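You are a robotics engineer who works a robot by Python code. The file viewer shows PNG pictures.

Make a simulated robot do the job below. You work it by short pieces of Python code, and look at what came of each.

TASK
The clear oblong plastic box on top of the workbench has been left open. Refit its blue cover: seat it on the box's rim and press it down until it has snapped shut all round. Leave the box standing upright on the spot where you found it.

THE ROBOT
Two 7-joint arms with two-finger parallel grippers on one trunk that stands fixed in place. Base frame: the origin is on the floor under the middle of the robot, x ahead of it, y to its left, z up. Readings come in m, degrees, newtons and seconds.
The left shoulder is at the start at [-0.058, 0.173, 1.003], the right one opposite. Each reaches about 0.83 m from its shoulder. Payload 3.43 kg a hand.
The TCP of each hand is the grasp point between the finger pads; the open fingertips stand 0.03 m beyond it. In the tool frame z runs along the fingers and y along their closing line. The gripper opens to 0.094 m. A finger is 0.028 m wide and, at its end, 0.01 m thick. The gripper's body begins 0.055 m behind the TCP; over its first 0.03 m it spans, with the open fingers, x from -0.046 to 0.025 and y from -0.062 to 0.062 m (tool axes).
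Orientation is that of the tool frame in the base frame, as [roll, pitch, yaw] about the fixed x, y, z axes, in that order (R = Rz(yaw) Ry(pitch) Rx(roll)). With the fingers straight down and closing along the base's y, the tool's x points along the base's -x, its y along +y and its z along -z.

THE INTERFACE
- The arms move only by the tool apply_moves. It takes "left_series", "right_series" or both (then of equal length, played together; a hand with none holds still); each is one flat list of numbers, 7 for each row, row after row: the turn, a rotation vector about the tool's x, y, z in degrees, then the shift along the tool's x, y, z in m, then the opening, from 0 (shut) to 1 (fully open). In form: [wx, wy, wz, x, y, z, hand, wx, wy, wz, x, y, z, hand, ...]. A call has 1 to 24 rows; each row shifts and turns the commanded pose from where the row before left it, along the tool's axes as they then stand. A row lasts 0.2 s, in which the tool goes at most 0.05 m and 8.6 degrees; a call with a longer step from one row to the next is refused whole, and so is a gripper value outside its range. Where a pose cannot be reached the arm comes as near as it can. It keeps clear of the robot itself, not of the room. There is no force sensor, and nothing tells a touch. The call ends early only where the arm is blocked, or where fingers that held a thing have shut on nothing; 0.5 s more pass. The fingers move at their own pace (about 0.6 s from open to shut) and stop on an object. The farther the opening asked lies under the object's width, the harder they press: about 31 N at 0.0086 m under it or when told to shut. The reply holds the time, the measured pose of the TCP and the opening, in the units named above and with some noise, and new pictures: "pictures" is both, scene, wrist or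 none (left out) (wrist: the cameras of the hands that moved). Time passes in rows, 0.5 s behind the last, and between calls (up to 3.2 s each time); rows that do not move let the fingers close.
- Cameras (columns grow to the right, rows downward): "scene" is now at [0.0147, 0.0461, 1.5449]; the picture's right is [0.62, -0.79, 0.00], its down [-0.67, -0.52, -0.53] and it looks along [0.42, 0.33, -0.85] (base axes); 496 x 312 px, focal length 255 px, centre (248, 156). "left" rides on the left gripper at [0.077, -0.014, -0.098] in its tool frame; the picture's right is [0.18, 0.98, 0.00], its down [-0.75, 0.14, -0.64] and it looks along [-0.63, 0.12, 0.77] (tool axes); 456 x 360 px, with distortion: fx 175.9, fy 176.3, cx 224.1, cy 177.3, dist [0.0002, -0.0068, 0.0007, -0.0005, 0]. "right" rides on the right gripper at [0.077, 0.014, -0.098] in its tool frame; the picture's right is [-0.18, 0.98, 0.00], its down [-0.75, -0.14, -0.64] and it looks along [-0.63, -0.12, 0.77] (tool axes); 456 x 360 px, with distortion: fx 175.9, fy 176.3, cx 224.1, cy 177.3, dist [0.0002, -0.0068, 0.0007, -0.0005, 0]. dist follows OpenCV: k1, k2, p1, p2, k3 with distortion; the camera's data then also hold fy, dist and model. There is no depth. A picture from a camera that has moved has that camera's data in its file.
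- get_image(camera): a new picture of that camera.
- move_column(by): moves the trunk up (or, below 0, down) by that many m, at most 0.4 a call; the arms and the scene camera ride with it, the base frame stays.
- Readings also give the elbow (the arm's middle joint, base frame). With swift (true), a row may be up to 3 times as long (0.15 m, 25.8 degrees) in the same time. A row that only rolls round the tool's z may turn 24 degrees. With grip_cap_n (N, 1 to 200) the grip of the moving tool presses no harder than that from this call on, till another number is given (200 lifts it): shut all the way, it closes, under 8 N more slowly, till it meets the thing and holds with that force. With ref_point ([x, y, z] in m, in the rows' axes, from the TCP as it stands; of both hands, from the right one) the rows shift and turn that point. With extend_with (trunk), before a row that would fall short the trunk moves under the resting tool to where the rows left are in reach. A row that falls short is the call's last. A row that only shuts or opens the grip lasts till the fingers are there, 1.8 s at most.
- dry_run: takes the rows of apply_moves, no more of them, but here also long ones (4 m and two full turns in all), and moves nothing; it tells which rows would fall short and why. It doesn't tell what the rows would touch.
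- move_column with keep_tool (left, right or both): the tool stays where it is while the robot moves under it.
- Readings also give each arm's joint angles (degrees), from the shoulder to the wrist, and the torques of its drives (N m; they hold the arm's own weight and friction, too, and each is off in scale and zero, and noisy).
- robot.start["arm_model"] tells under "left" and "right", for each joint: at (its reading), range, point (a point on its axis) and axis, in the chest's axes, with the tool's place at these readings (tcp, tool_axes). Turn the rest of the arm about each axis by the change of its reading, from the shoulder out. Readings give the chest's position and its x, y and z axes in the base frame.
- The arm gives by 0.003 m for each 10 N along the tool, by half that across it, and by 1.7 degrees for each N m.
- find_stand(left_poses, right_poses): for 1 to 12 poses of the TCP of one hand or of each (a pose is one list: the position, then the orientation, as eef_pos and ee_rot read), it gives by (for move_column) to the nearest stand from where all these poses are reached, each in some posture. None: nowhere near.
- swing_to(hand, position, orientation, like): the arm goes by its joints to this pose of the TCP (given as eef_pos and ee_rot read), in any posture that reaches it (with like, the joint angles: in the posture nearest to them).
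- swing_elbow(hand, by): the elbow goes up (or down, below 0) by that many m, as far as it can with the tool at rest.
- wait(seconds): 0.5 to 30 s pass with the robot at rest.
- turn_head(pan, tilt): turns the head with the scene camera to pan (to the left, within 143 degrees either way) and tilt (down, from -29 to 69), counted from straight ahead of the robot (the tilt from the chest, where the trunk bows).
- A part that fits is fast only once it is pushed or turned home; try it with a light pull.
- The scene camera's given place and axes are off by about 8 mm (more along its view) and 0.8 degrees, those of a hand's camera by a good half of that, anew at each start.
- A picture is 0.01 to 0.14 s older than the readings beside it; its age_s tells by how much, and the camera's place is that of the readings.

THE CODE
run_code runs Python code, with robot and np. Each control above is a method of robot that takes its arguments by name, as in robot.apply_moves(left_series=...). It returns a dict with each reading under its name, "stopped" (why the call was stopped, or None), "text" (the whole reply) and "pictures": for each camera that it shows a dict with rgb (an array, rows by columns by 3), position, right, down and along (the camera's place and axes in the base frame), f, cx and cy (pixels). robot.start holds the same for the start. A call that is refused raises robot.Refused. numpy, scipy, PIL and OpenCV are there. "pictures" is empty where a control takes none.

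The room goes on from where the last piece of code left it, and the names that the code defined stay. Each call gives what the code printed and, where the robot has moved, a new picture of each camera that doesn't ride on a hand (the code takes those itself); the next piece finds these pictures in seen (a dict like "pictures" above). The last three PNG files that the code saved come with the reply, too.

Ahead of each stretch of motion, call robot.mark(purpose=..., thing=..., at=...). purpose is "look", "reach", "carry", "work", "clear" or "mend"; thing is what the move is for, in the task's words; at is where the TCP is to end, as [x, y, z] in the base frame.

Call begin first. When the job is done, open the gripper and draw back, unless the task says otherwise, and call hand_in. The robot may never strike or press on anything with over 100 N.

Request:
begin()

```text
The code runs in /workdir/runs/start0.
time_s: 0.0
left_eef_pos: [0.2323, 0.279, 1.2013]
left_ee_rot: [-180.0, -0.1, -180.0]
left_opening: 0.0938
left_joint angles: [17.5, -13.9, 21.2, 84.4, -15.6, 100.8, -2.0]
left_joint torques: [-1.43, -6.25, 2.15, -5.36, 0.01, -0.06, -0.09]
left_elbow: [-0.0536, 0.2599, 1.3167]
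right_eef_pos: [0.2966, 0.0192, 1.118]
right_ee_rot: [-180.0, 0.0, -179.9]
right_opening: 0.0938
right_joint angles: [-35.9, 18.2, 12.2, 82.3, -23.3, 89.5, 48.6]
right_joint torques: [-5.27, -10.85, 3.2, -5.97, -0.18, -0.03, 0.19]
right_elbow: [0.0903, -0.193, 1.2922]
trunk travel left (down, up): [-0.28, 0.055]
chest position: [-0.0863, 0.0002, 1.0076]
chest axes: [[0.9897, 0.0, -0.143], [0.0, 1.0, 0.0], [0.143, 0.0, 0.9897]]
head pan, tilt: [38.1, 57.8]
at 0 s; pictures: scene
```

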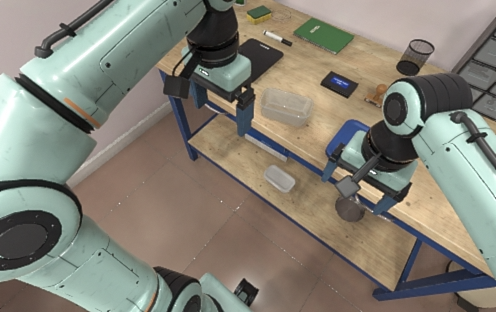

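```python
from PIL import Image
import cv2
print(robot.start.keys())
print(robot.start['text'])
print(robot.start['arm_model'])
def save(p,name,s=3,crop=None):
    im=Image.fromarray(np.asarray(p['rgb']).astype(np.uint8))
    if crop: im=im.crop(crop)
    im=im.resize((int(im.width*s),int(im.height*s)),Image.BICUBIC); im.save(name)
P={}
for c in ['scene','left','right']:
    r=robot.get_image(camera=c)
    P[c]=r['pictures'][c]
    print({k:v for k,v in P[c].items() if k!='rgb'})
    save(P[c],c+'.png')
```

```text
dict_keys(['stopped', 'text', 'time_s', 'left_eef_pos', 'left_ee_rot', 'left_opening', 'left_joint angles', 'left_joint torques', 'left_elbow', 'right_eef_pos', 'right_ee_rot', 'right_opening', 'right_joint angles', 'right_joint torques', 'right_elbow', 'trunk travel left (down, up)', 'chest position', 'chest axes', 'head pan, tilt', 'pictures', 'arm_model'])
time_s: 0.0
left_eef_pos: [0.2323, 0.279, 1.2013]
left_ee_rot: [-180.0, -0.1, -180.0]
left_opening: 0.0938
left_joint angles: [17.5, -13.9, 21.2, 84.4, -15.6, 100.8, -2.0]
left_joint torques: [-1.43, -6.25, 2.15, -5.36, 0.01, -0.06, -0.09]
left_elbow: [-0.0536, 0.2599, 1.3167]
right_eef_pos: [0.2966, 0.0192, 1.118]
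right_ee_rot: [-180.0, 0.0, -179.9]
right_opening: 0.0938
right_joint angles: [-35.9, 18.2, 12.2, 82.3, -23.3, 89.5, 48.6]
right_joint torques: [-5.27, -10.85, 3.2, -5.97, -0.18, -0.03, 0.19]
right_elbow: [0.0903, -0.193, 1.2922]
trunk travel left (down, up): [-0.28, 0.055]
chest position: [-0.0863, 0.0002, 1.0076]
chest axes: [[0.9897, 0.0, -0.143], [0.0, 1.0, 0.0], [0.143, 0.0, 0.9897]]
head pan, tilt: [38.1, 57.8]
{'left': {'at': [17.47, -13.9, 21.17, 84.4, -15.64, 100.79, -2.01], 'range': [[-129.0, 129.0], [-84.0, 118.0], [-147.0, 147.0], [2.0, 147.0], [-164.0, 164.0], [-115.0, 115.0], [-172.0, 172.0]], 'point': [[0.03, 0.1192, -0.1485], [0.03, 0.1734, 0.0], [0.0078, 0.1991, 0.0906], [-0.0094, 0.2592, 0.3103], [0.0691, 0.2718, 0.3736], [0.2603, 0.2788, 0.4395], [0.2703, 0.2788, 0.3702]], 'axis': [[0.0, 0.3429, 0.9394], [-0.3002, 0.896, -0.3271], [0.2292, -0.2651, -0.9366], [0.0544, 0.9642, -0.2596], [-0.9449, -0.0344, -0.3257], [-0.0347, 0.9994, -0.0049], [-0.1429, -0.0001, 0.9897]], 'slides': [False, False, False, False, False, False, False], 'tcp': [0.2896, 0.2788, 0.2366], 'tool_axes': [[-0.9897, 0.0001, -0.1429], [0.0001, 1.0, 0.0001], [0.1429, 0.0001, -0.9897]]}, 'right': {'at': [-35.92, 18.24, 12.18, 82.33, -23.29, 89.48, 48.58], 'range': [[-129.0, 129.0], [-84.0, 118.0], [-147.0, 147.0], [2.0, 147.0], [-164.0, 164.0], [-115.0, 115.0], [-172.0, 172.0]], 'point': [[0.03, -0.1192, -0.1485], [0.03, -0.1734, 0.0], [0.0545, -0.1883, 0.0924], [0.134, -0.1953, 0.3065], [0.2024, -0.1329, 0.3484], [0.3353, 0.0188, 0.3658], [0.3453, 0.0188, 0.2965]], 'axis': [[0.0, 0.3429, -0.9394], [-0.5867, 0.7607, 0.2777], [0.2535, -0.1532, 0.9552], [-0.7357, 0.6106, 0.2932], [0.6563, 0.7496, 0.0858], [-0.742, 0.6618, -0.1071], [0.1431, 0.0002, -0.9897]], 'slides': [False, False, False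, False, False, False, False], 'tcp': [0.3646, 0.0188, 0.1629], 'tool_axes': [[-0.9897, 0.0003, -0.1431], [0.0003, 1.0, 0.0002], [0.1431, 0.0002, -0.9897]]}}
{'position': array([0.0147, 0.0461, 1.5449]), 'right': array([ 0.6169, -0.787 ,  0.    ]), 'down': array([-0.6661, -0.5221, -0.5327]), 'along': array([ 0.4192,  0.3286, -0.8463]), 'f': 255.0, 'cx': 248.0, 'cy': 156.0, 'age_s': 0.048}
{'position': array([0.1556, 0.2648, 1.2975]), 'right': array([-0.1826,  0.9832, -0.0016]), 'down': array([0.7527, 0.1408, 0.6431]), 'along': array([ 0.6325,  0.1163, -0.7658]), 'f': 175.9, 'cx': 224.1, 'cy': 177.3, 'fy': 176.3, 'dist': array([ 0.0002, -0.0068,  0.0007, -0.0005,  0.    ]), 'model': 'radial', 'age_s': 0.036}
{'position': array([0.2206, 0.0343, 1.2126]), 'right': array([1.855e-01, 9.826e-01, 5.000e-04]), 'down': array([ 0.7533, -0.1425,  0.6421]), 'along': array([ 0.631 , -0.1188, -0.7667]), 'f': 175.9, 'cx': 224.1, 'cy': 177.3, 'fy': 176.3, 'dist': array([ 0.0002, -0.0068,  0.0007, -0.0005,  0.    ]), 'model': 'radial', 'age_s': 0.036}
at 0 s; pictures: scene.png, left.png, right.png
```

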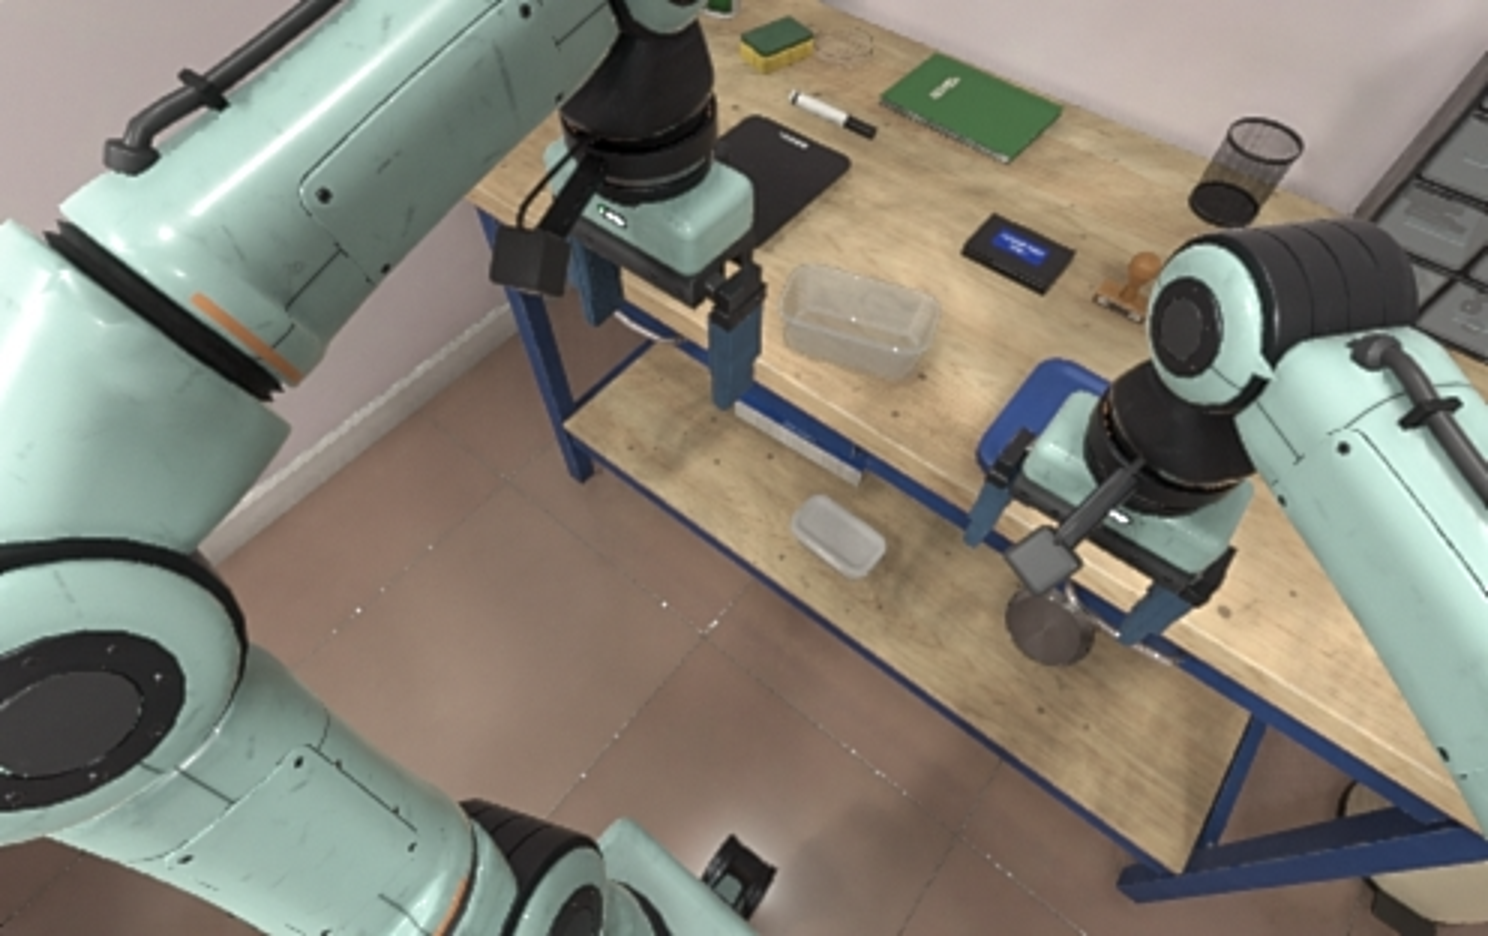

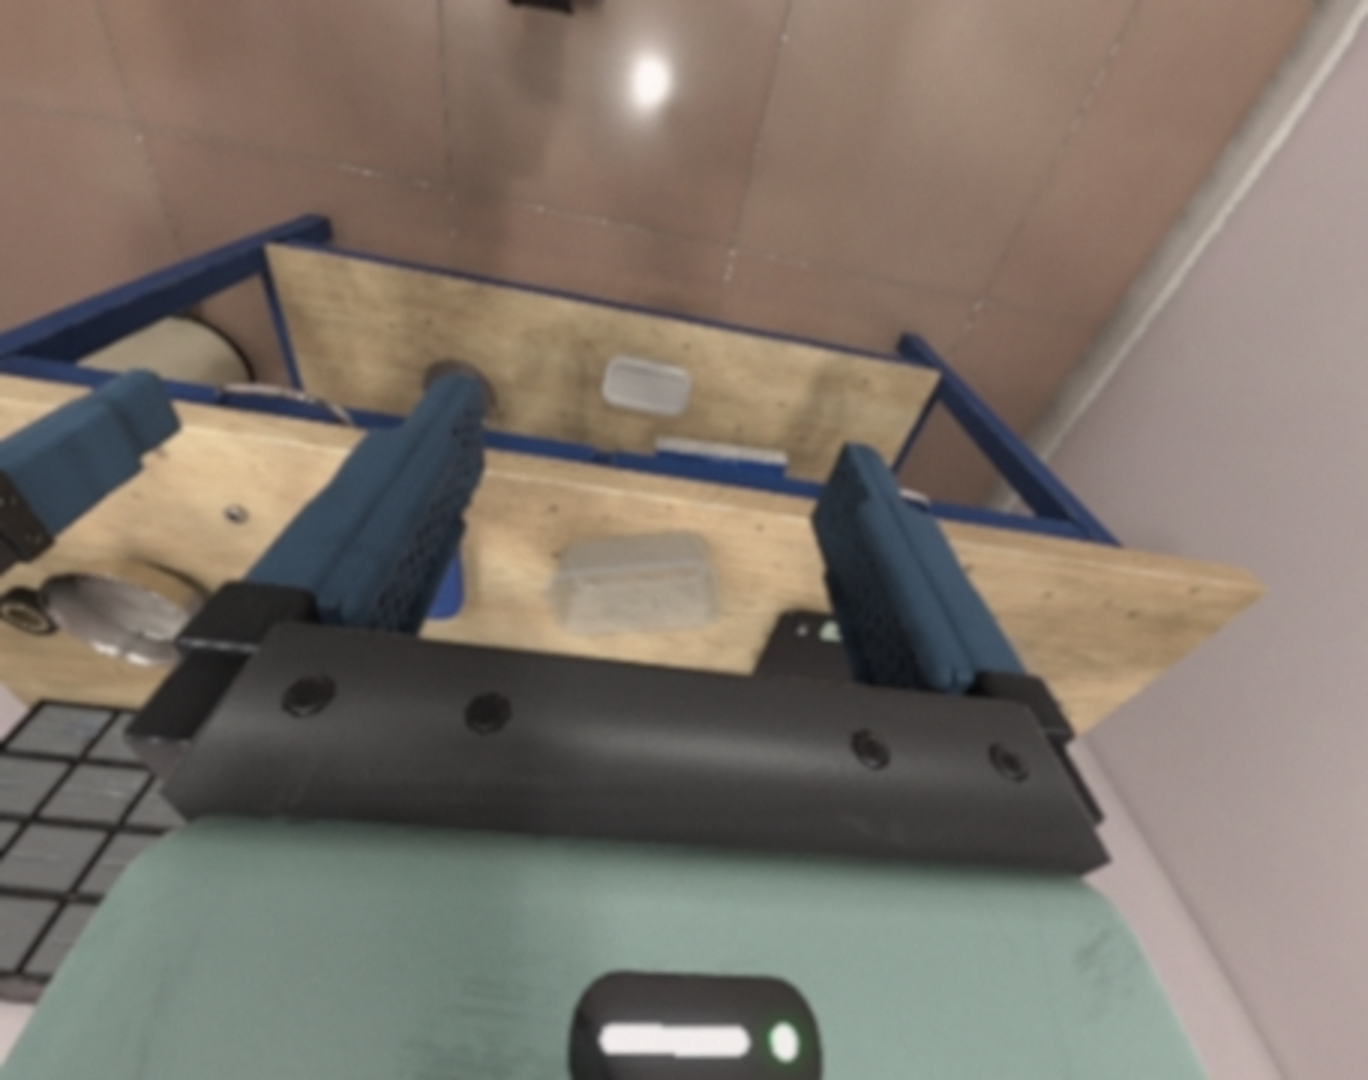

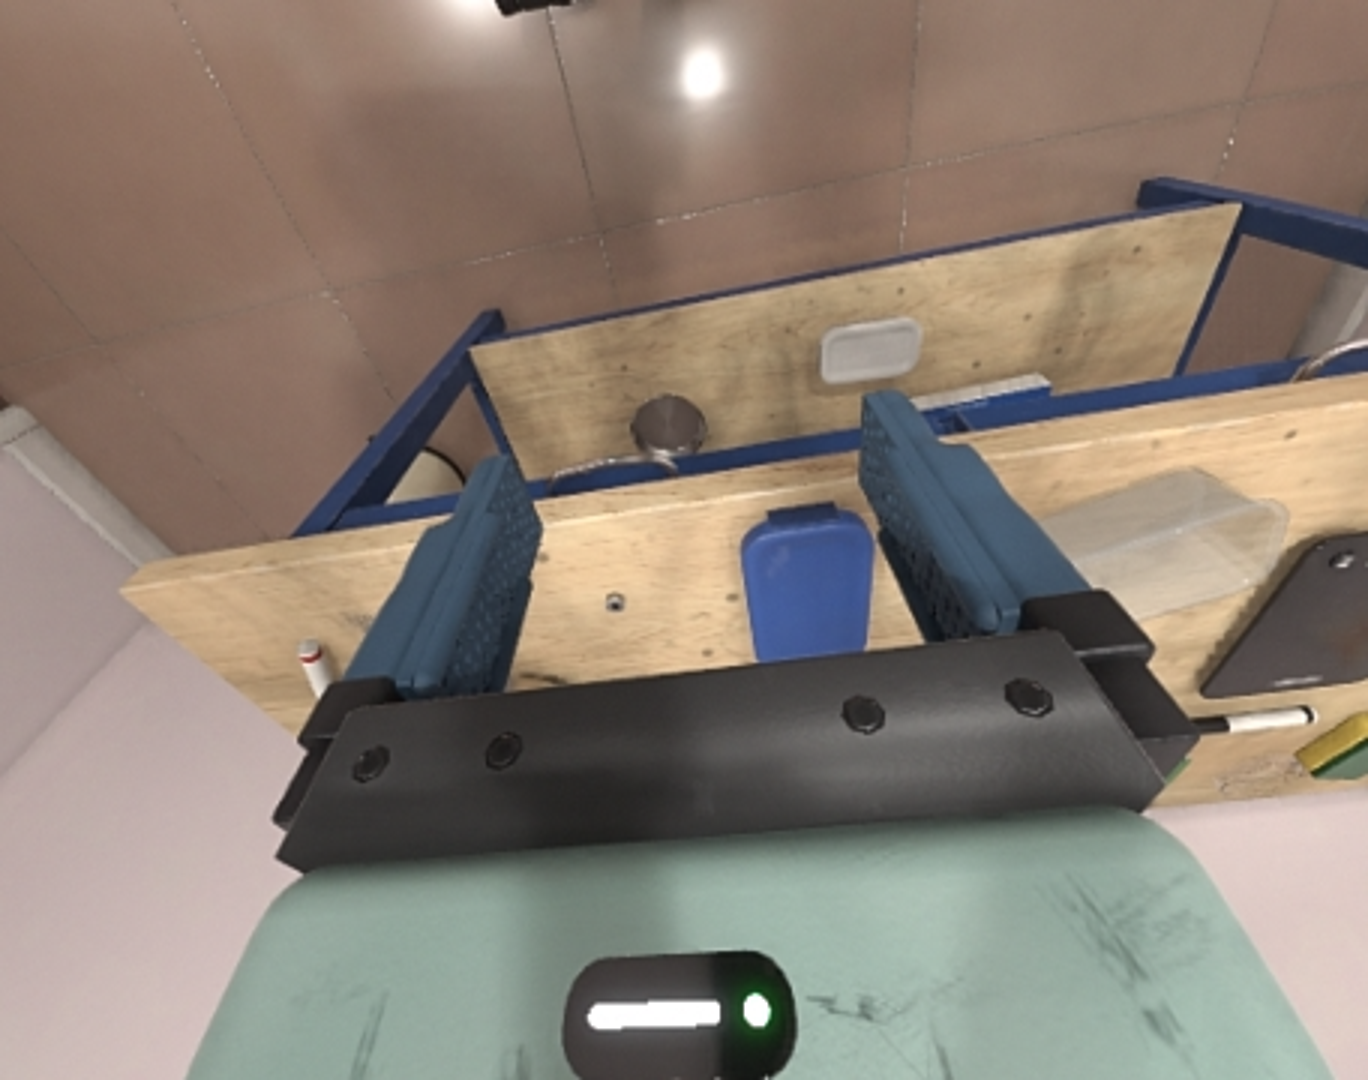

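```python
def avg(c,n=6):
    ps=[robot.get_image(camera=c)['pictures'][c] for _ in range(n)]
    p=dict(ps[-1]); p['rgb']=np.mean([np.asarray(q['rgb'],float) for q in ps],0)
    for k in ['position','right','down','along']:
        p[k]=np.mean([q[k] for q in ps],0)
    return p
for c in P: P[c]=avg(c)
P0=dict(P)
def zoom(p,name,crop,s=8,grid=10,gain=False):
    a=np.clip(p['rgb'],0,255).astype(np.uint8)
    x0,y0,x1,y1=crop
    a=cv2.resize(a[y0:y1,x0:x1],None,fx=s,fy=s,interpolation=cv2.INTER_CUBIC)
    if gain:
        lo,hi=np.percentile(a,[2,99.5]); a=np.clip((a-lo)/(hi-lo)*255,0,255).astype(np.uint8)
    a=np.ascontiguousarray(a)
    if grid:
        for x in range((x0//grid+1)*grid,x1,grid):
            X=int((x-x0+.5)*s); cv2.line(a,(X,0),(X,8),(255,0,0),1); cv2.putText(a,str(x),(X-12,20),0,0.4,(255,0,0),1)
        for y in range((y0//grid+1)*grid,y1,grid):
            Y=int((y-y0+.5)*s); cv2.line(a,(0,Y),(8,Y),(255,0,0),1); cv2.putText(a,str(y),(10,Y+4),0,0.4,(255,0,0),1)
    Image.fromarray(a).save(name); return a
zoom(P['scene'],'a.png',(230,60,400,180),8)
zoom(P['right'],'b.png',(220,120,456,250),6)
zoom(P['left'],'c.png',(130,140,300,240),8);
```

```text
at 0 s; pictures: a.png, b.png, c.png
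```

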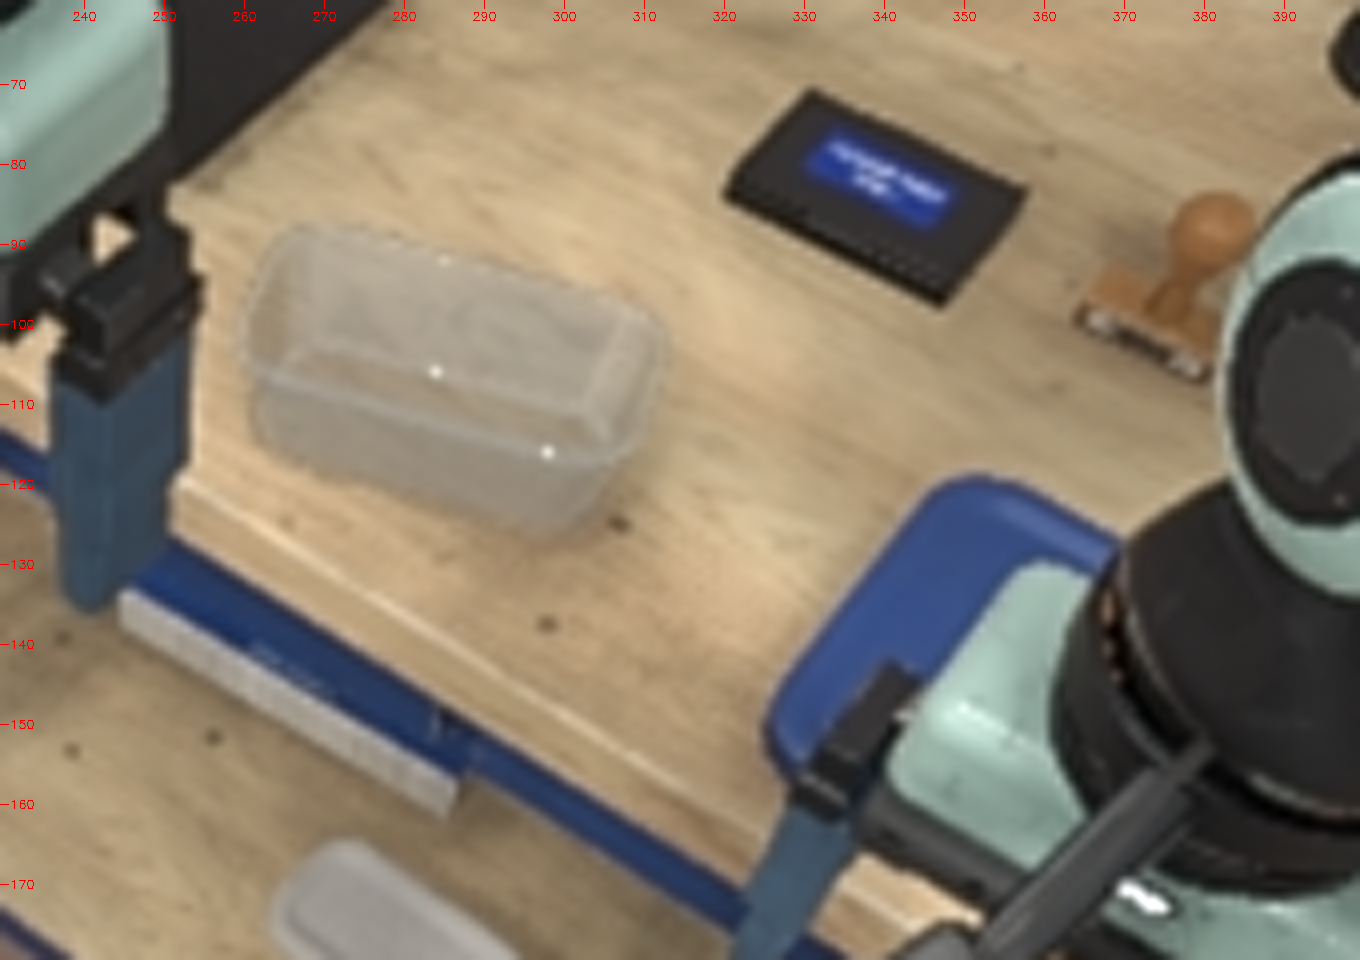

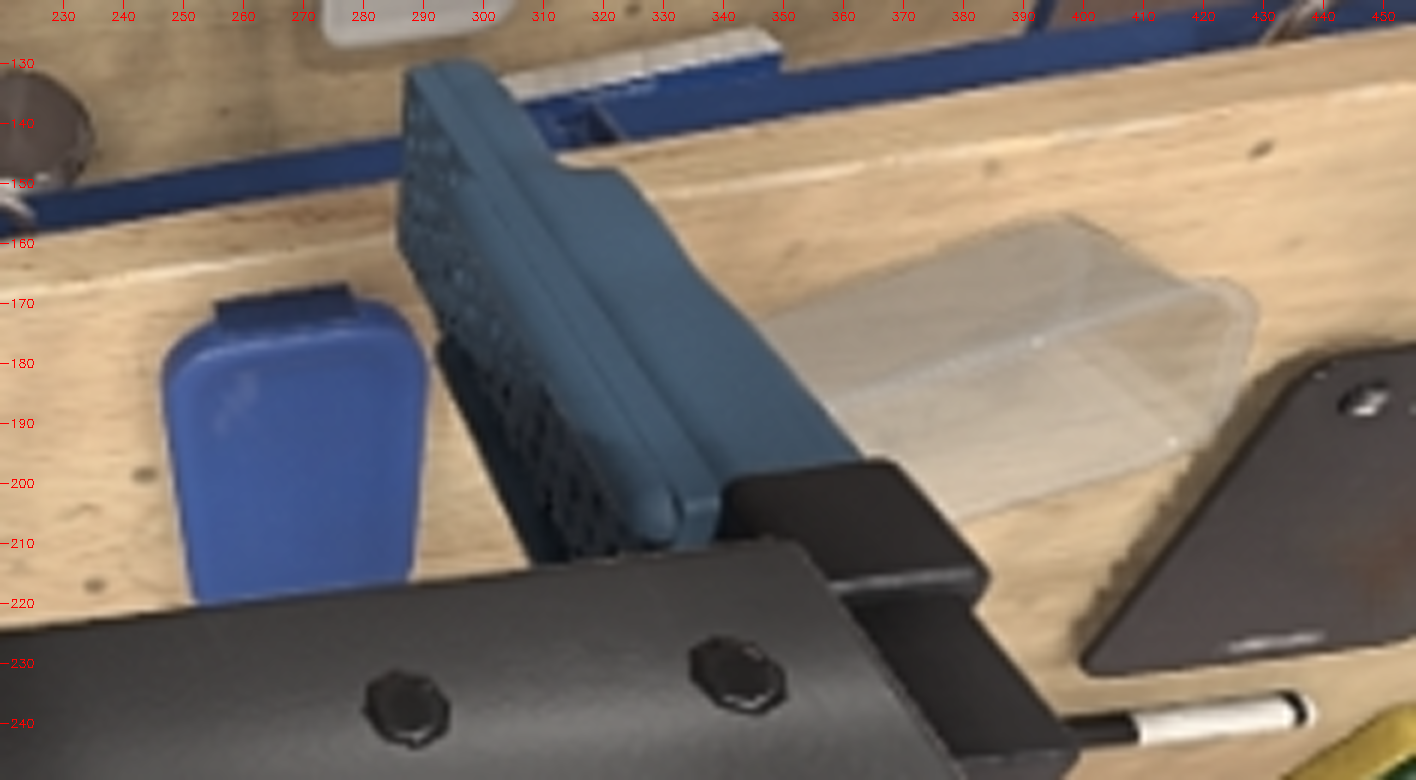

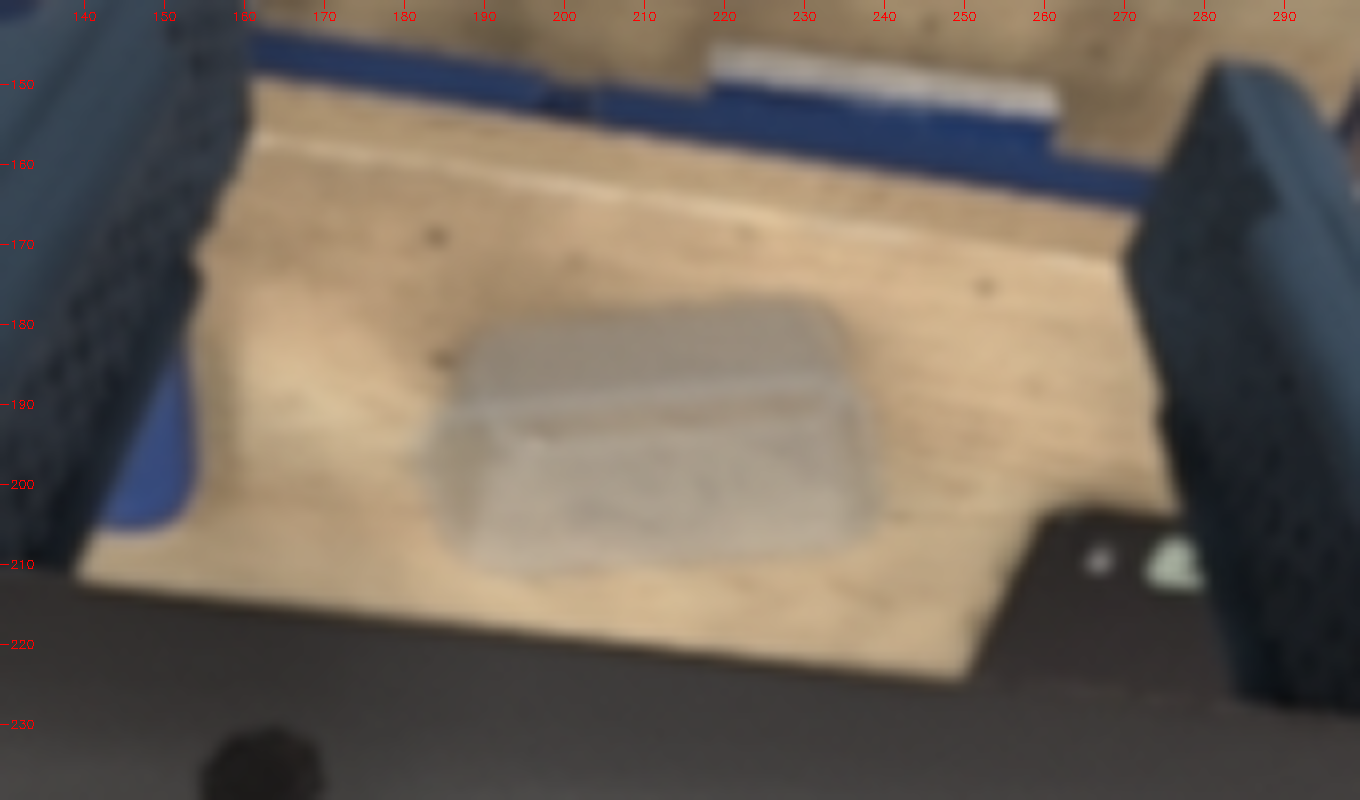

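```python
from scipy.spatial.transform import Rotation as Rot
from scipy.optimize import least_squares
def Kd(p):
    return np.array([[p['f'],0,p['cx']],[0,p.get('fy',p['f']),p['cy']],[0,0,1.]]), np.array(p.get('dist',np.zeros(5)),float)
def Rc(p):
    M=np.array([p['right'],p['down'],p['along']]).T
    u,s,vt=np.linalg.svd(M); return u@vt
def ray(p,uv):
    K,d=Kd(p)
    n=cv2.undistortPoints(np.array(uv,float).reshape(1,1,2),K,d).ravel()
    v=Rc(p)@np.array([n[0],n[1],1]); return np.array(p['position']),v/np.linalg.norm(v)
def proj(p,X):
    K,d=Kd(p); X=np.atleast_2d(X).astype(float)
    Y=(X-p['position'])@Rc(p)
    return cv2.projectPoints(Y.reshape(-1,1,3),np.zeros(3),np.zeros(3),K,d)[0].reshape(-1,2)
def onz(p,uv,z):
    o,v=ray(p,uv); return o+v*(z-o[2])/v[2]
def tri(*obs):
    A=np.zeros((3,3));b=np.zeros(3)
    for p,uv in obs:
        o,v=ray(p,uv);M=np.eye(3)-np.outer(v,v);A+=M;b+=M@o
    X=np.linalg.solve(A,b)
    return X.round(4),[ (proj(p,X)[0]-uv).round(1) for p,uv in obs]
S,L,R_=P['scene'],P['left'],P['right']
print(tri((S,(297.9,137.5)),(L,(183.9,169.0))))
print(tri((S,(306.7,124.9)),(L,(184.5,184.3))))
print(tri((R_,(429.6,144.3)),(L,(252.6,175.2))))
print(tri((R_,(384.7,147.3)),(L,(222.8,168.7))))
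print(tri((R_,(384.7,147.3)),(L,(222.8,168.7)),(S,(265.4,124.9))))
print(tri((R_,(352.5,160.8)),(L,(201.3,172))))
print(tri((R_,(615/3-.5,602/3-.5)),(L,(236/3-.5,514/3-.5))))
def top(p,z,xr=(0.25,0.7),yr=(-0.1,0.5),res=0.0005):
    xs=np.arange(xr[1],xr[0],-res);ys=np.arange(yr[1],yr[0],-res)
    X,Y=np.meshgrid(xs,ys,indexing='ij')
    uv=proj(p,np.stack([X.ravel(),Y.ravel(),np.full(X.size,z)],1)).reshape(*X.shape,2).astype(np.float32)
    return cv2.remap(np.clip(p['rgb'],0,255).astype(np.uint8),uv[...,0],uv[...,1],cv2.INTER_CUBIC)
```

```text
(array([0.4668, 0.21  , 0.9168]), [array([-0.6,  1.3]), array([0. , 1.6])])
(array([0.526 , 0.2142, 0.9152]), [array([-0.5,  1.6]), array([0.2, 1.7])])
(array([0.4614, 0.4045, 0.9046]), [array([-0.1, -1.7]), array([-0.2,  1.1])])
(array([0.4516, 0.315 , 0.9069]), [array([-0.1, -1.4]), array([-0.2,  1. ])])
(array([0.4534, 0.3175, 0.9072]), [array([ 1. , -0.7]), array([0.6, 1.7]), array([0.5, 1.5])])
(array([0.4708, 0.2571, 0.9111]), [array([-0.1, -1.3]), array([-0.2,  0.9])])
(array([ 0.5128, -0.0678,  0.9278]), [array([-0. , -0.8]), array([-0.2,  0.7])])
at 0 s; pictures: none, as the robot has not moved
```

```python
def topimg(p,z,name,xr=(0.35,0.75),yr=(-0.1,0.5),res=0.0005):
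    a=top(p,z,xr,yr,res).copy()
    for x in np.arange(np.ceil(xr[0]/.05)*.05,xr[1],.05):
        r=int((xr[1]-x)/res); cv2.line(a,(0,r),(a.shape[1],r),(255,255,0),1); cv2.putText(a,'%.2f'%x,(2,r-2),0,0.4,(255,0,0),1)
    for y in np.arange(np.ceil(yr[0]/.05)*.05,yr[1],.05):
        c=int((yr[1]-y)/res); cv2.line(a,(c,0),(c,a.shape[0]),(255,255,0),1); cv2.putText(a,'%.2f'%y,(c+2,12),0,0.4,(255,0,0),1)
    Image.fromarray(a).save(name)
topimg(S,0.912,'a.png');topimg(R_,0.912,'b.png');topimg(L,0.912,'c.png')
```

```text
at 0 s; pictures: a.png, b.png, c.png
```

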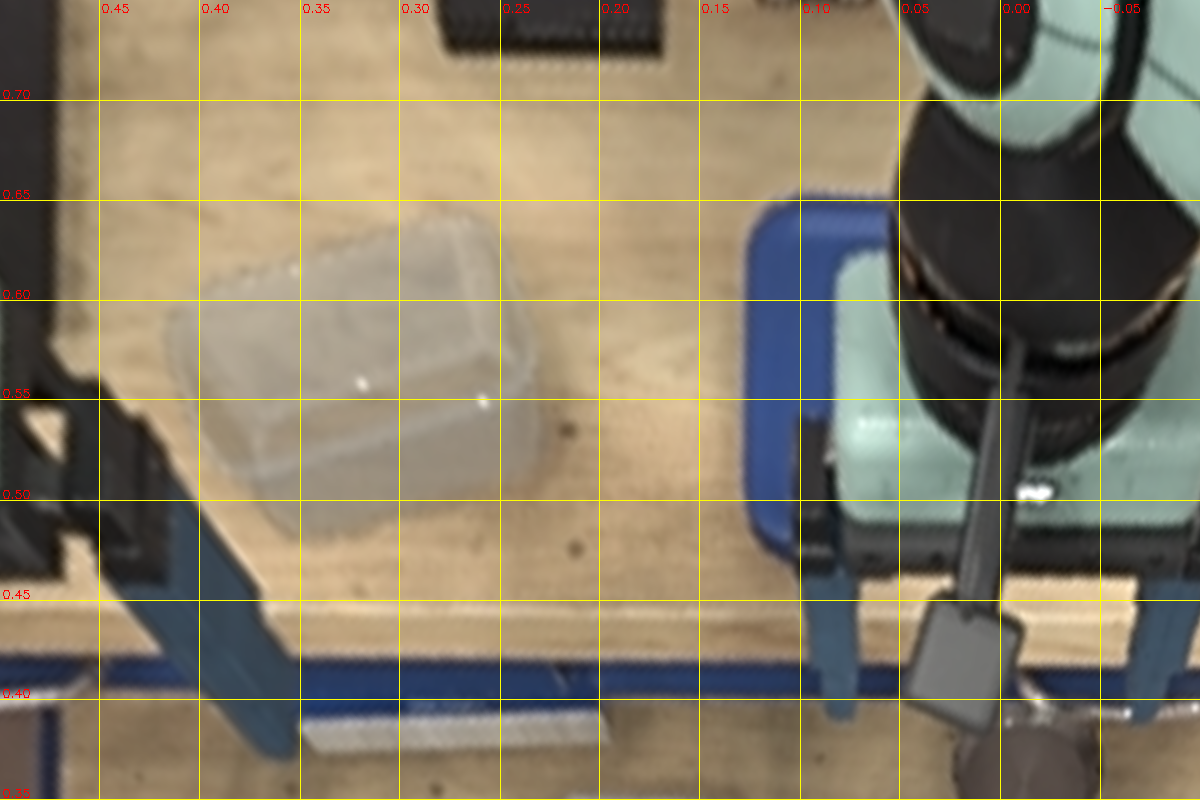

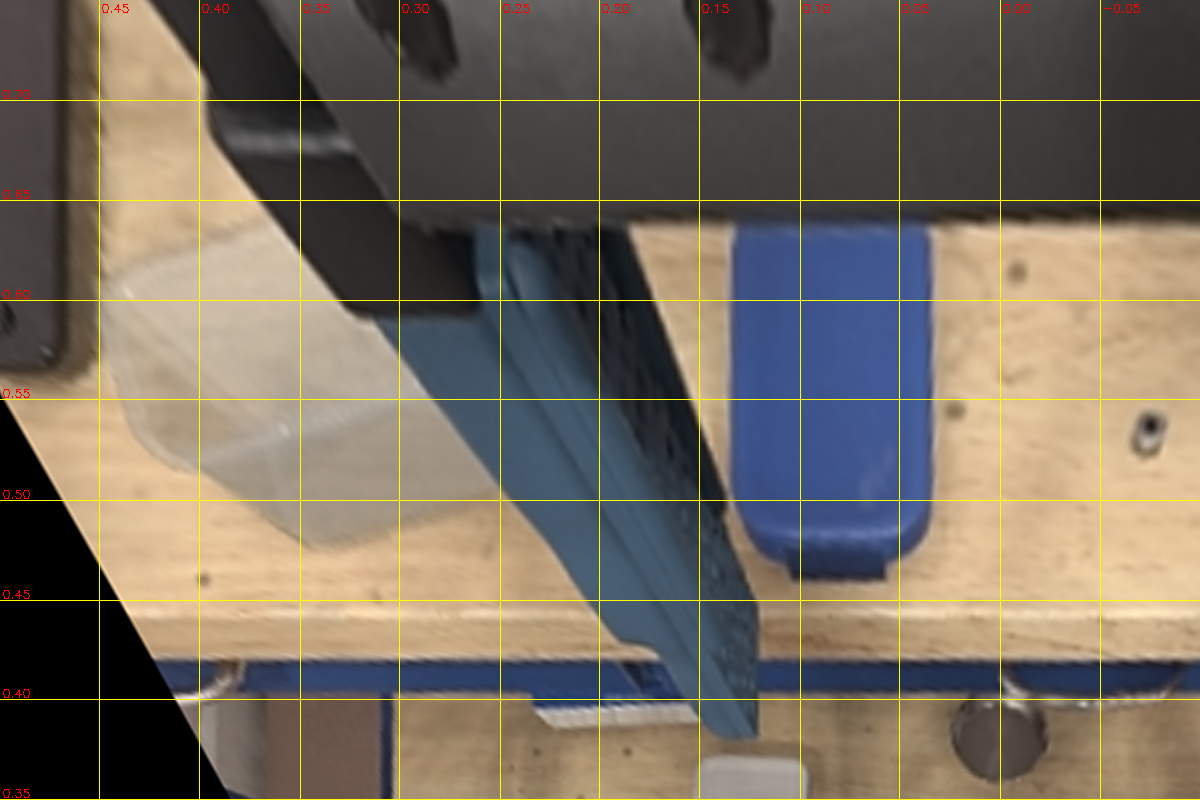

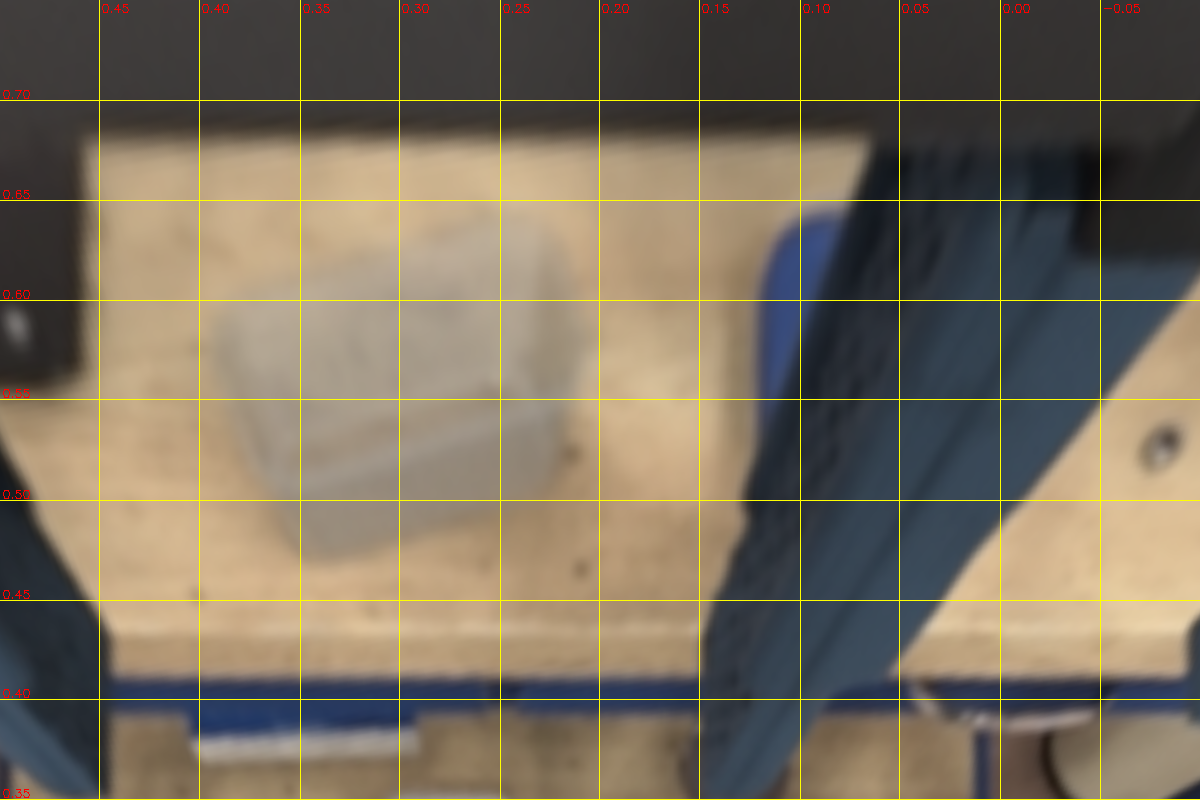

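```python
zoom(R_,'a.png',(235,155,305,225),14)
zoom(R_,'b.png',(0,40,456,300),3,grid=20)
zoom(L,'c.png',(0,40,456,300),3,grid=20);
```

```text
at 0 s; pictures: a.png, b.png, c.png
```

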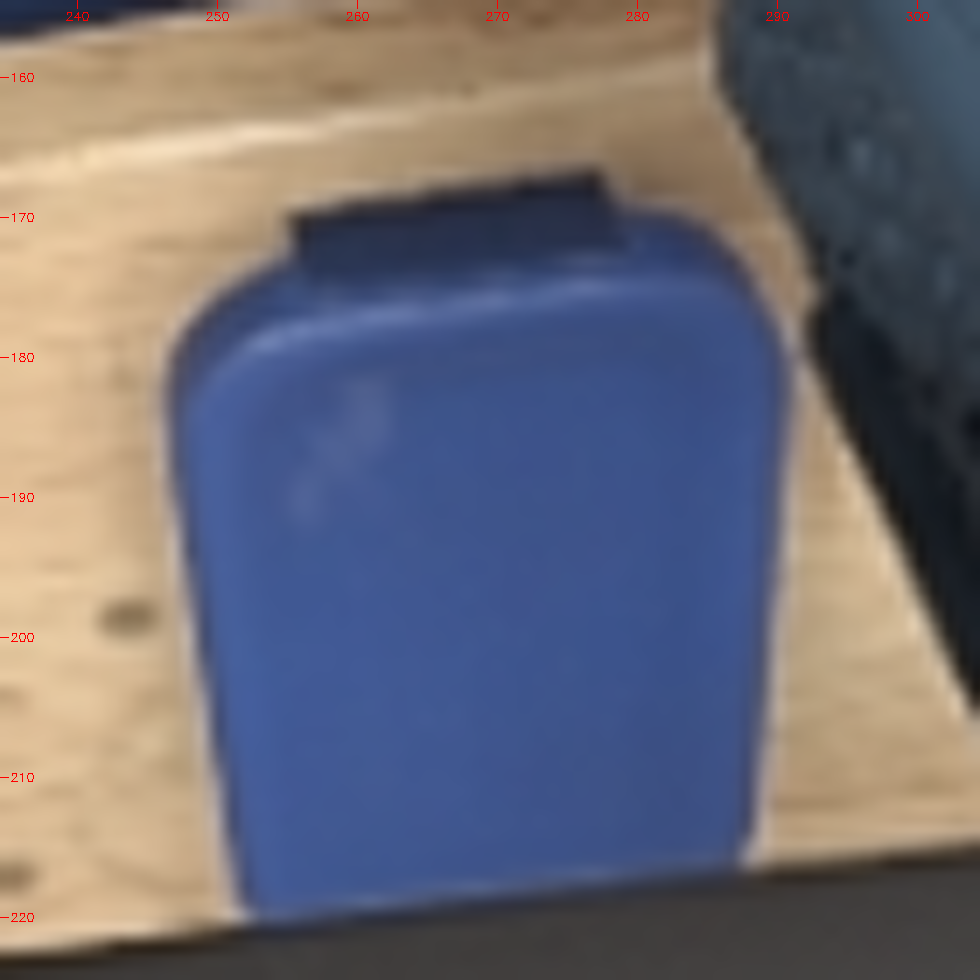

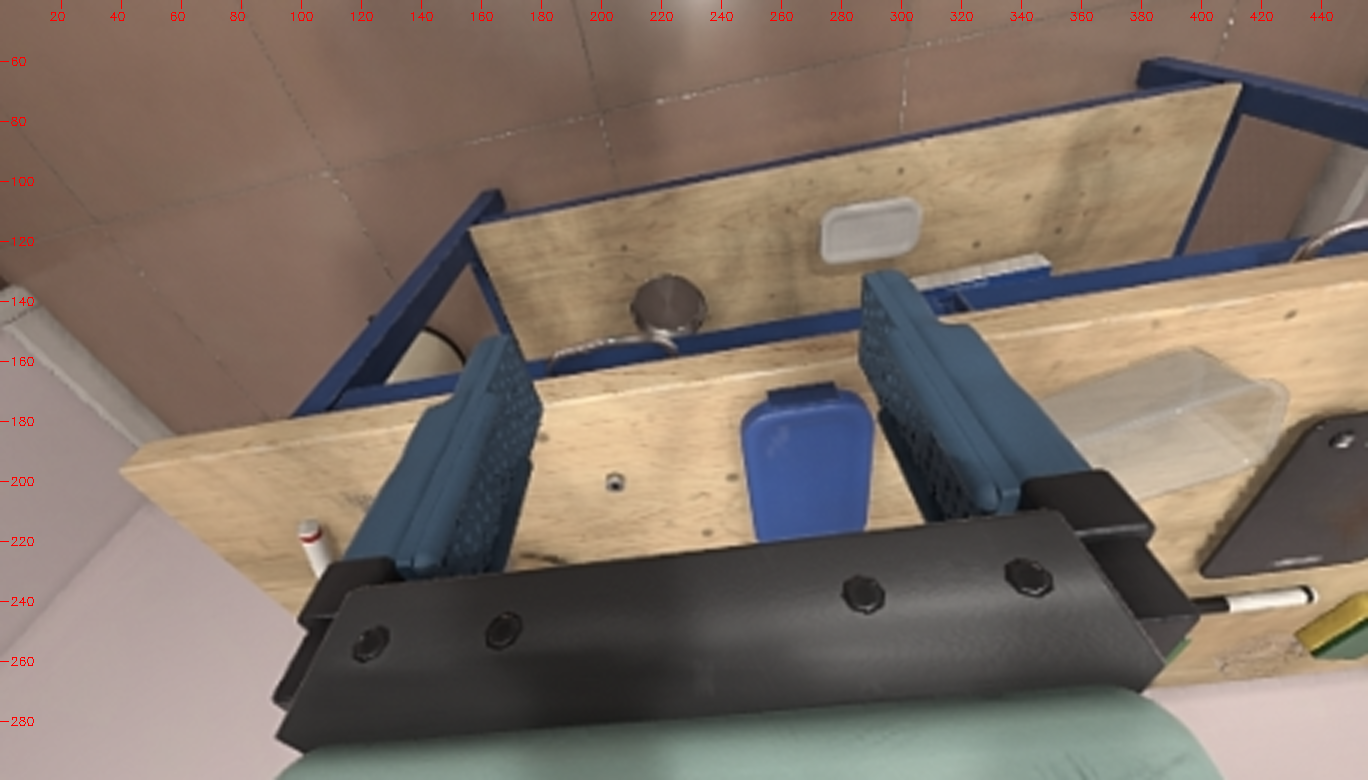

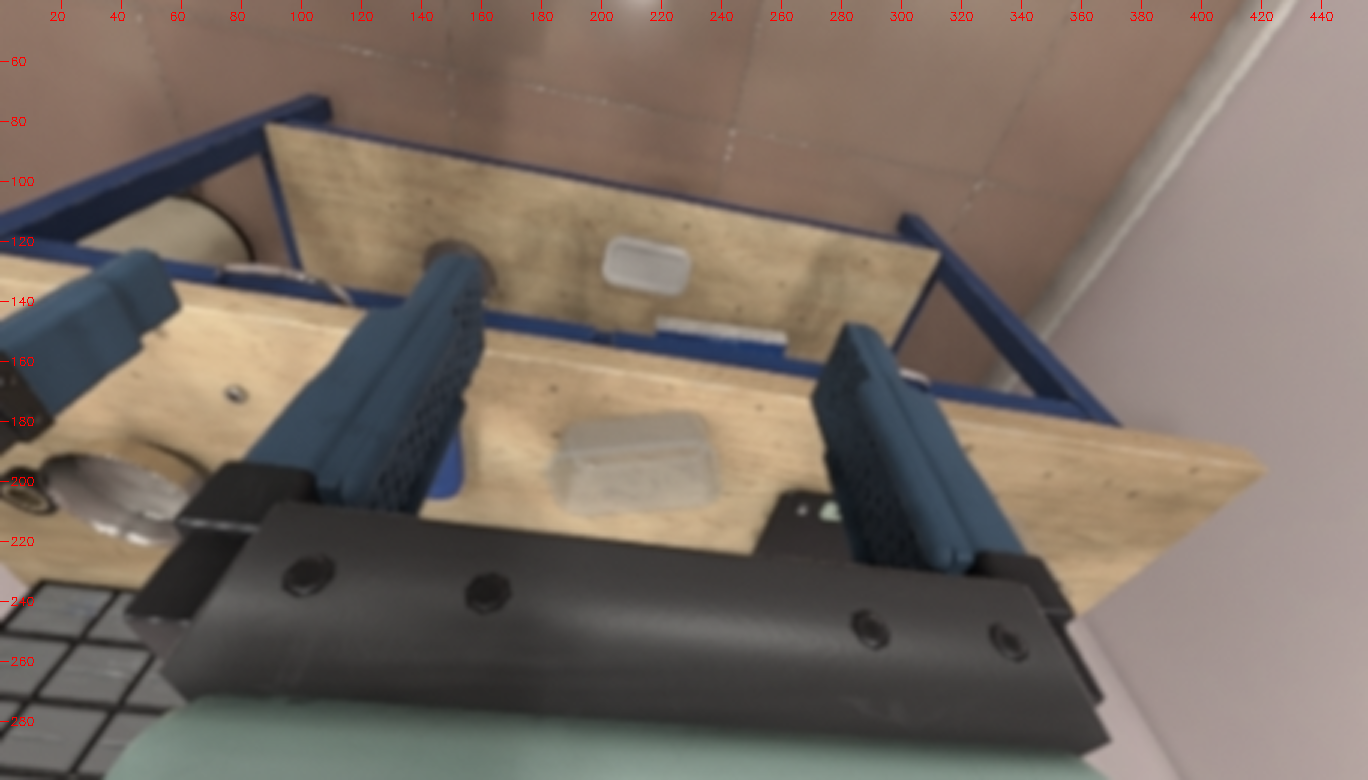

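```python
for yaw2 in (180-72,180+108-360):
    poses=[[0.548,0.081,0.94,180,0,180],[0.548,0.081,1.04,180,0,180],[0.525,0.295,1.04,180,0,yaw2],[0.525,0.295,0.99,180,0,yaw2]]
    for h in ('left','right'):
        r=robot.find_stand(**{h+'_poses':poses}); print(yaw2,h,r['text'])
print(tri((R_,(301.5,57.5)),(L,(243.2,84)),(S,(236,209))))
print(tri((R_,(408,35)),(L,(326,101)),(S,(168,159))))
print(tri((R_,(200,78)),(L,(150,62)),(S,(320,276))))
print(tri((R_,(156.3,115.8)),(L,(87.8,81)),(S,(394,290))))
print(tri((R_,(413.3,67)),(L,(312.7,124.3)),(S,(188,141.5))))
zoom(S,'a.png',(150,50,330,230),6)
zoom(S,'b.png',(300,130,496,312),6);
```

```text
108 left by: None
108 right by: None
-72 left by: None
-72 right by: None
(array([0.4034, 0.4352, 0.0597]), [array([ 1.2, -1.8]), array([0.3, 1.7]), array([1.1, 1.2])])
(array([ 0.4335,  1.1343, -0.1272]), [array([ 2.1, -0.2]), array([1.4, 1.3]), array([1.7, 2.7])])
(array([ 0.3932, -0.1429,  0.0589]), [array([-0.6, -2.3]), array([0.2, 2.5]), array([-0. ,  0.2])])
(array([ 0.493 , -0.3974,  0.2735]), [array([-2. , -1.3]), array([1.1, 1.6]), array([-0.7, -0.9])])
(array([0.5051, 0.8955, 0.2512]), [array([ 0.9, -1.1]), array([0.8, 1.5]), array([0.9, 1.4])])
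at 0 s; pictures: scene, a.png, b.png
```

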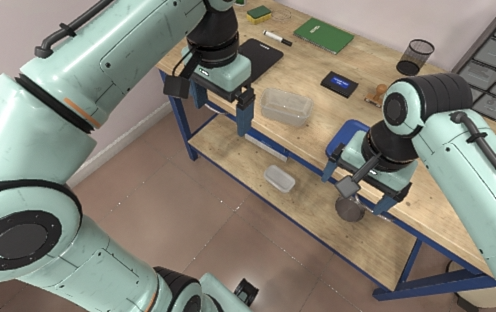

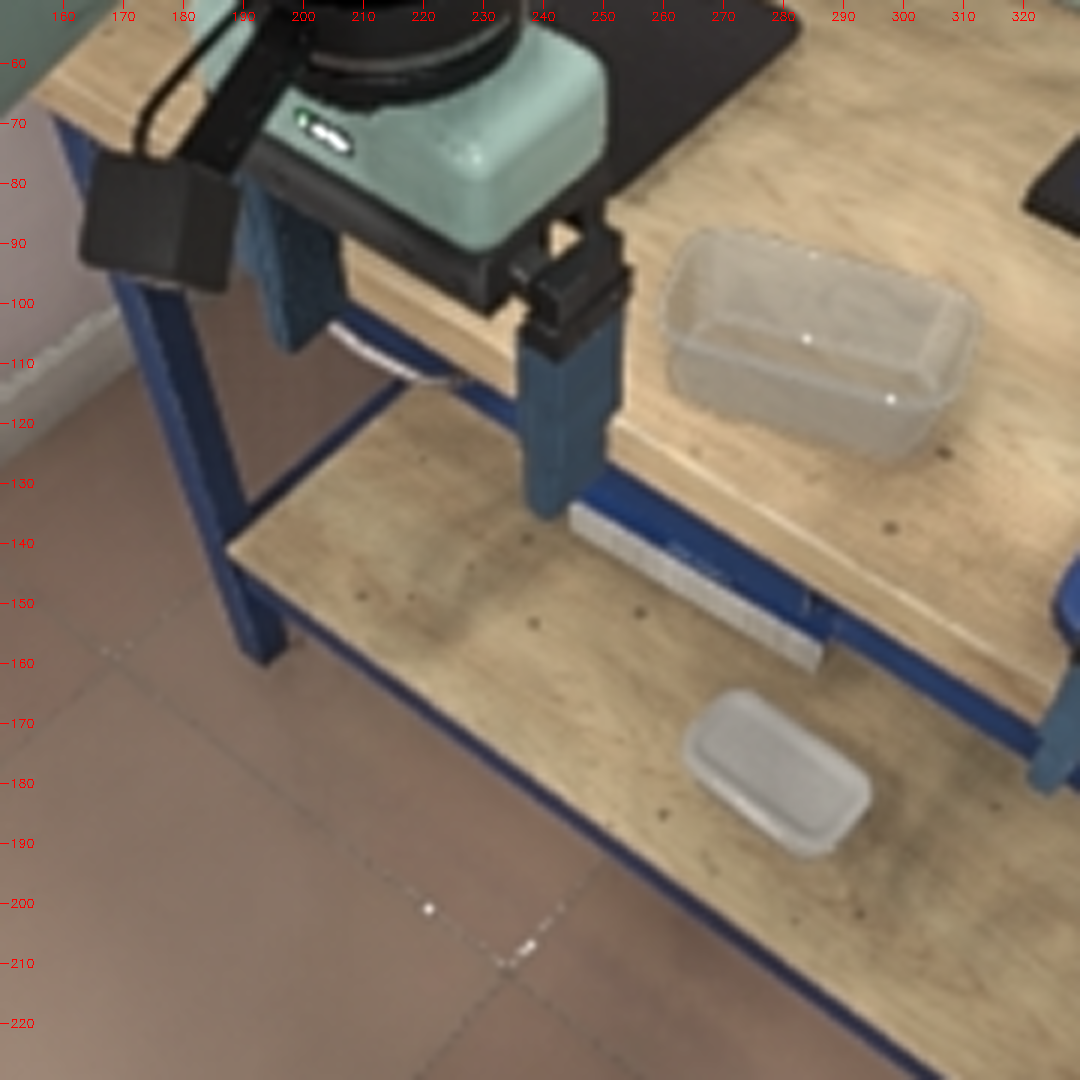

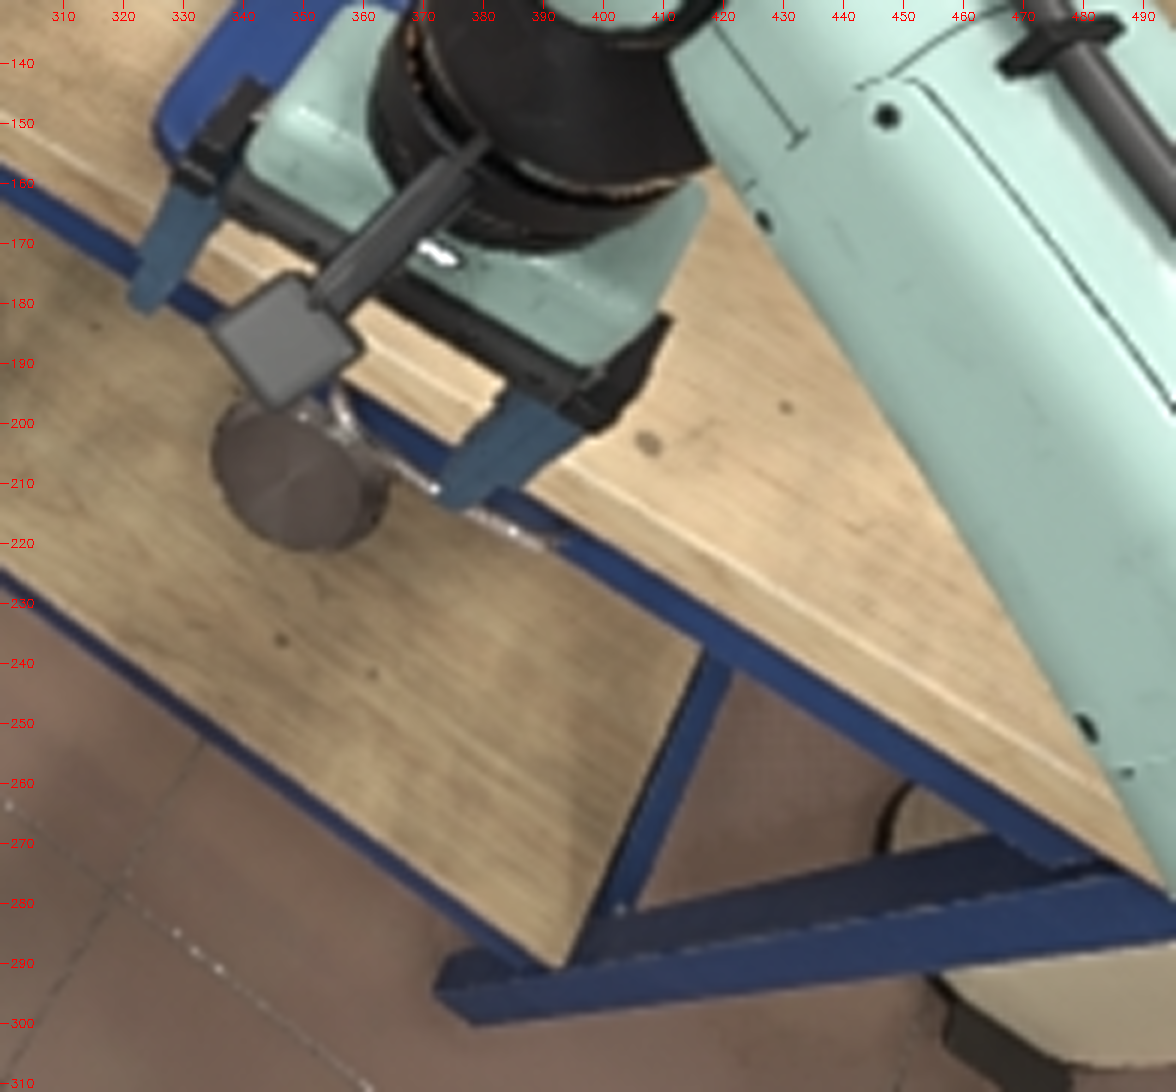

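```python
def Rtool(yaw,lean):
    # yaw: heading (deg) of the cover's long axis (tool -x); lean: fingers pointing forward along heading
    return Rot.from_euler('z',yaw,degrees=True)*Rot.from_euler('y',-lean,degrees=True)*Rot.from_euler('xyz',[180,0,180],degrees=True)
def pose(p,yaw,lean): return list(map(float,p))+list(map(float,Rtool(yaw,lean).as_euler('xyz',degrees=True)))
print(Rtool(0,20).as_matrix().round(2))
for h in ('left','right'):
    for nm,p,yaws in (('lid',[0.548,0.081,0.945],[0]),('lidup',[0.548,0.081,1.0],[0]),('box',[0.525,0.295,0.99],[-72,108]),('boxup',[0.525,0.295,1.03],[-72,108])):
        for y in yaws:
            print(h,nm,y,[(l,robot.find_stand(**{h+'_poses':[pose(p,y,l)]})['by']) for l in (-30,-15,0,15,30)])
```

```text
[[-0.94  0.    0.34]
 [ 0.    1.    0.  ]
 [-0.34  0.   -0.94]]
left lid 0 [(-30, None), (-15, None), (0, None), (15, 0.0), (30, 0.0)]
left lidup 0 [(-30, None), (-15, None), (0, None), (15, None), (30, 0.0)]
left box -72 [(-30, None), (-15, None), (0, None), (15, None), (30, None)]
left box 108 [(-30, None), (-15, None), (0, None), (15, None), (30, None)]
left boxup -72 [(-30, None), (-15, None), (0, None), (15, None), (30, None)]
left boxup 108 [(-30, None), (-15, None), (0, None), (15, None), (30, None)]
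right lid 0 [(-30, None), (-15, None), (0, None), (15, None), (30, 0.0)]
right lidup 0 [(-30, None), (-15, None), (0, None), (15, None), (30, 0.0)]
right box -72 [(-30, None), (-15, None), (0, None), (15, None), (30, None)]
right box 108 [(-30, None), (-15, None), (0, None), (15, None), (30, None)]
right boxup -72 [(-30, None), (-15, None), (0, None), (15, None), (30, None)]
right boxup 108 [(-30, None), (-15, None), (0, None), (15, None), (30, None)]
at 0 s; pictures: scene
```

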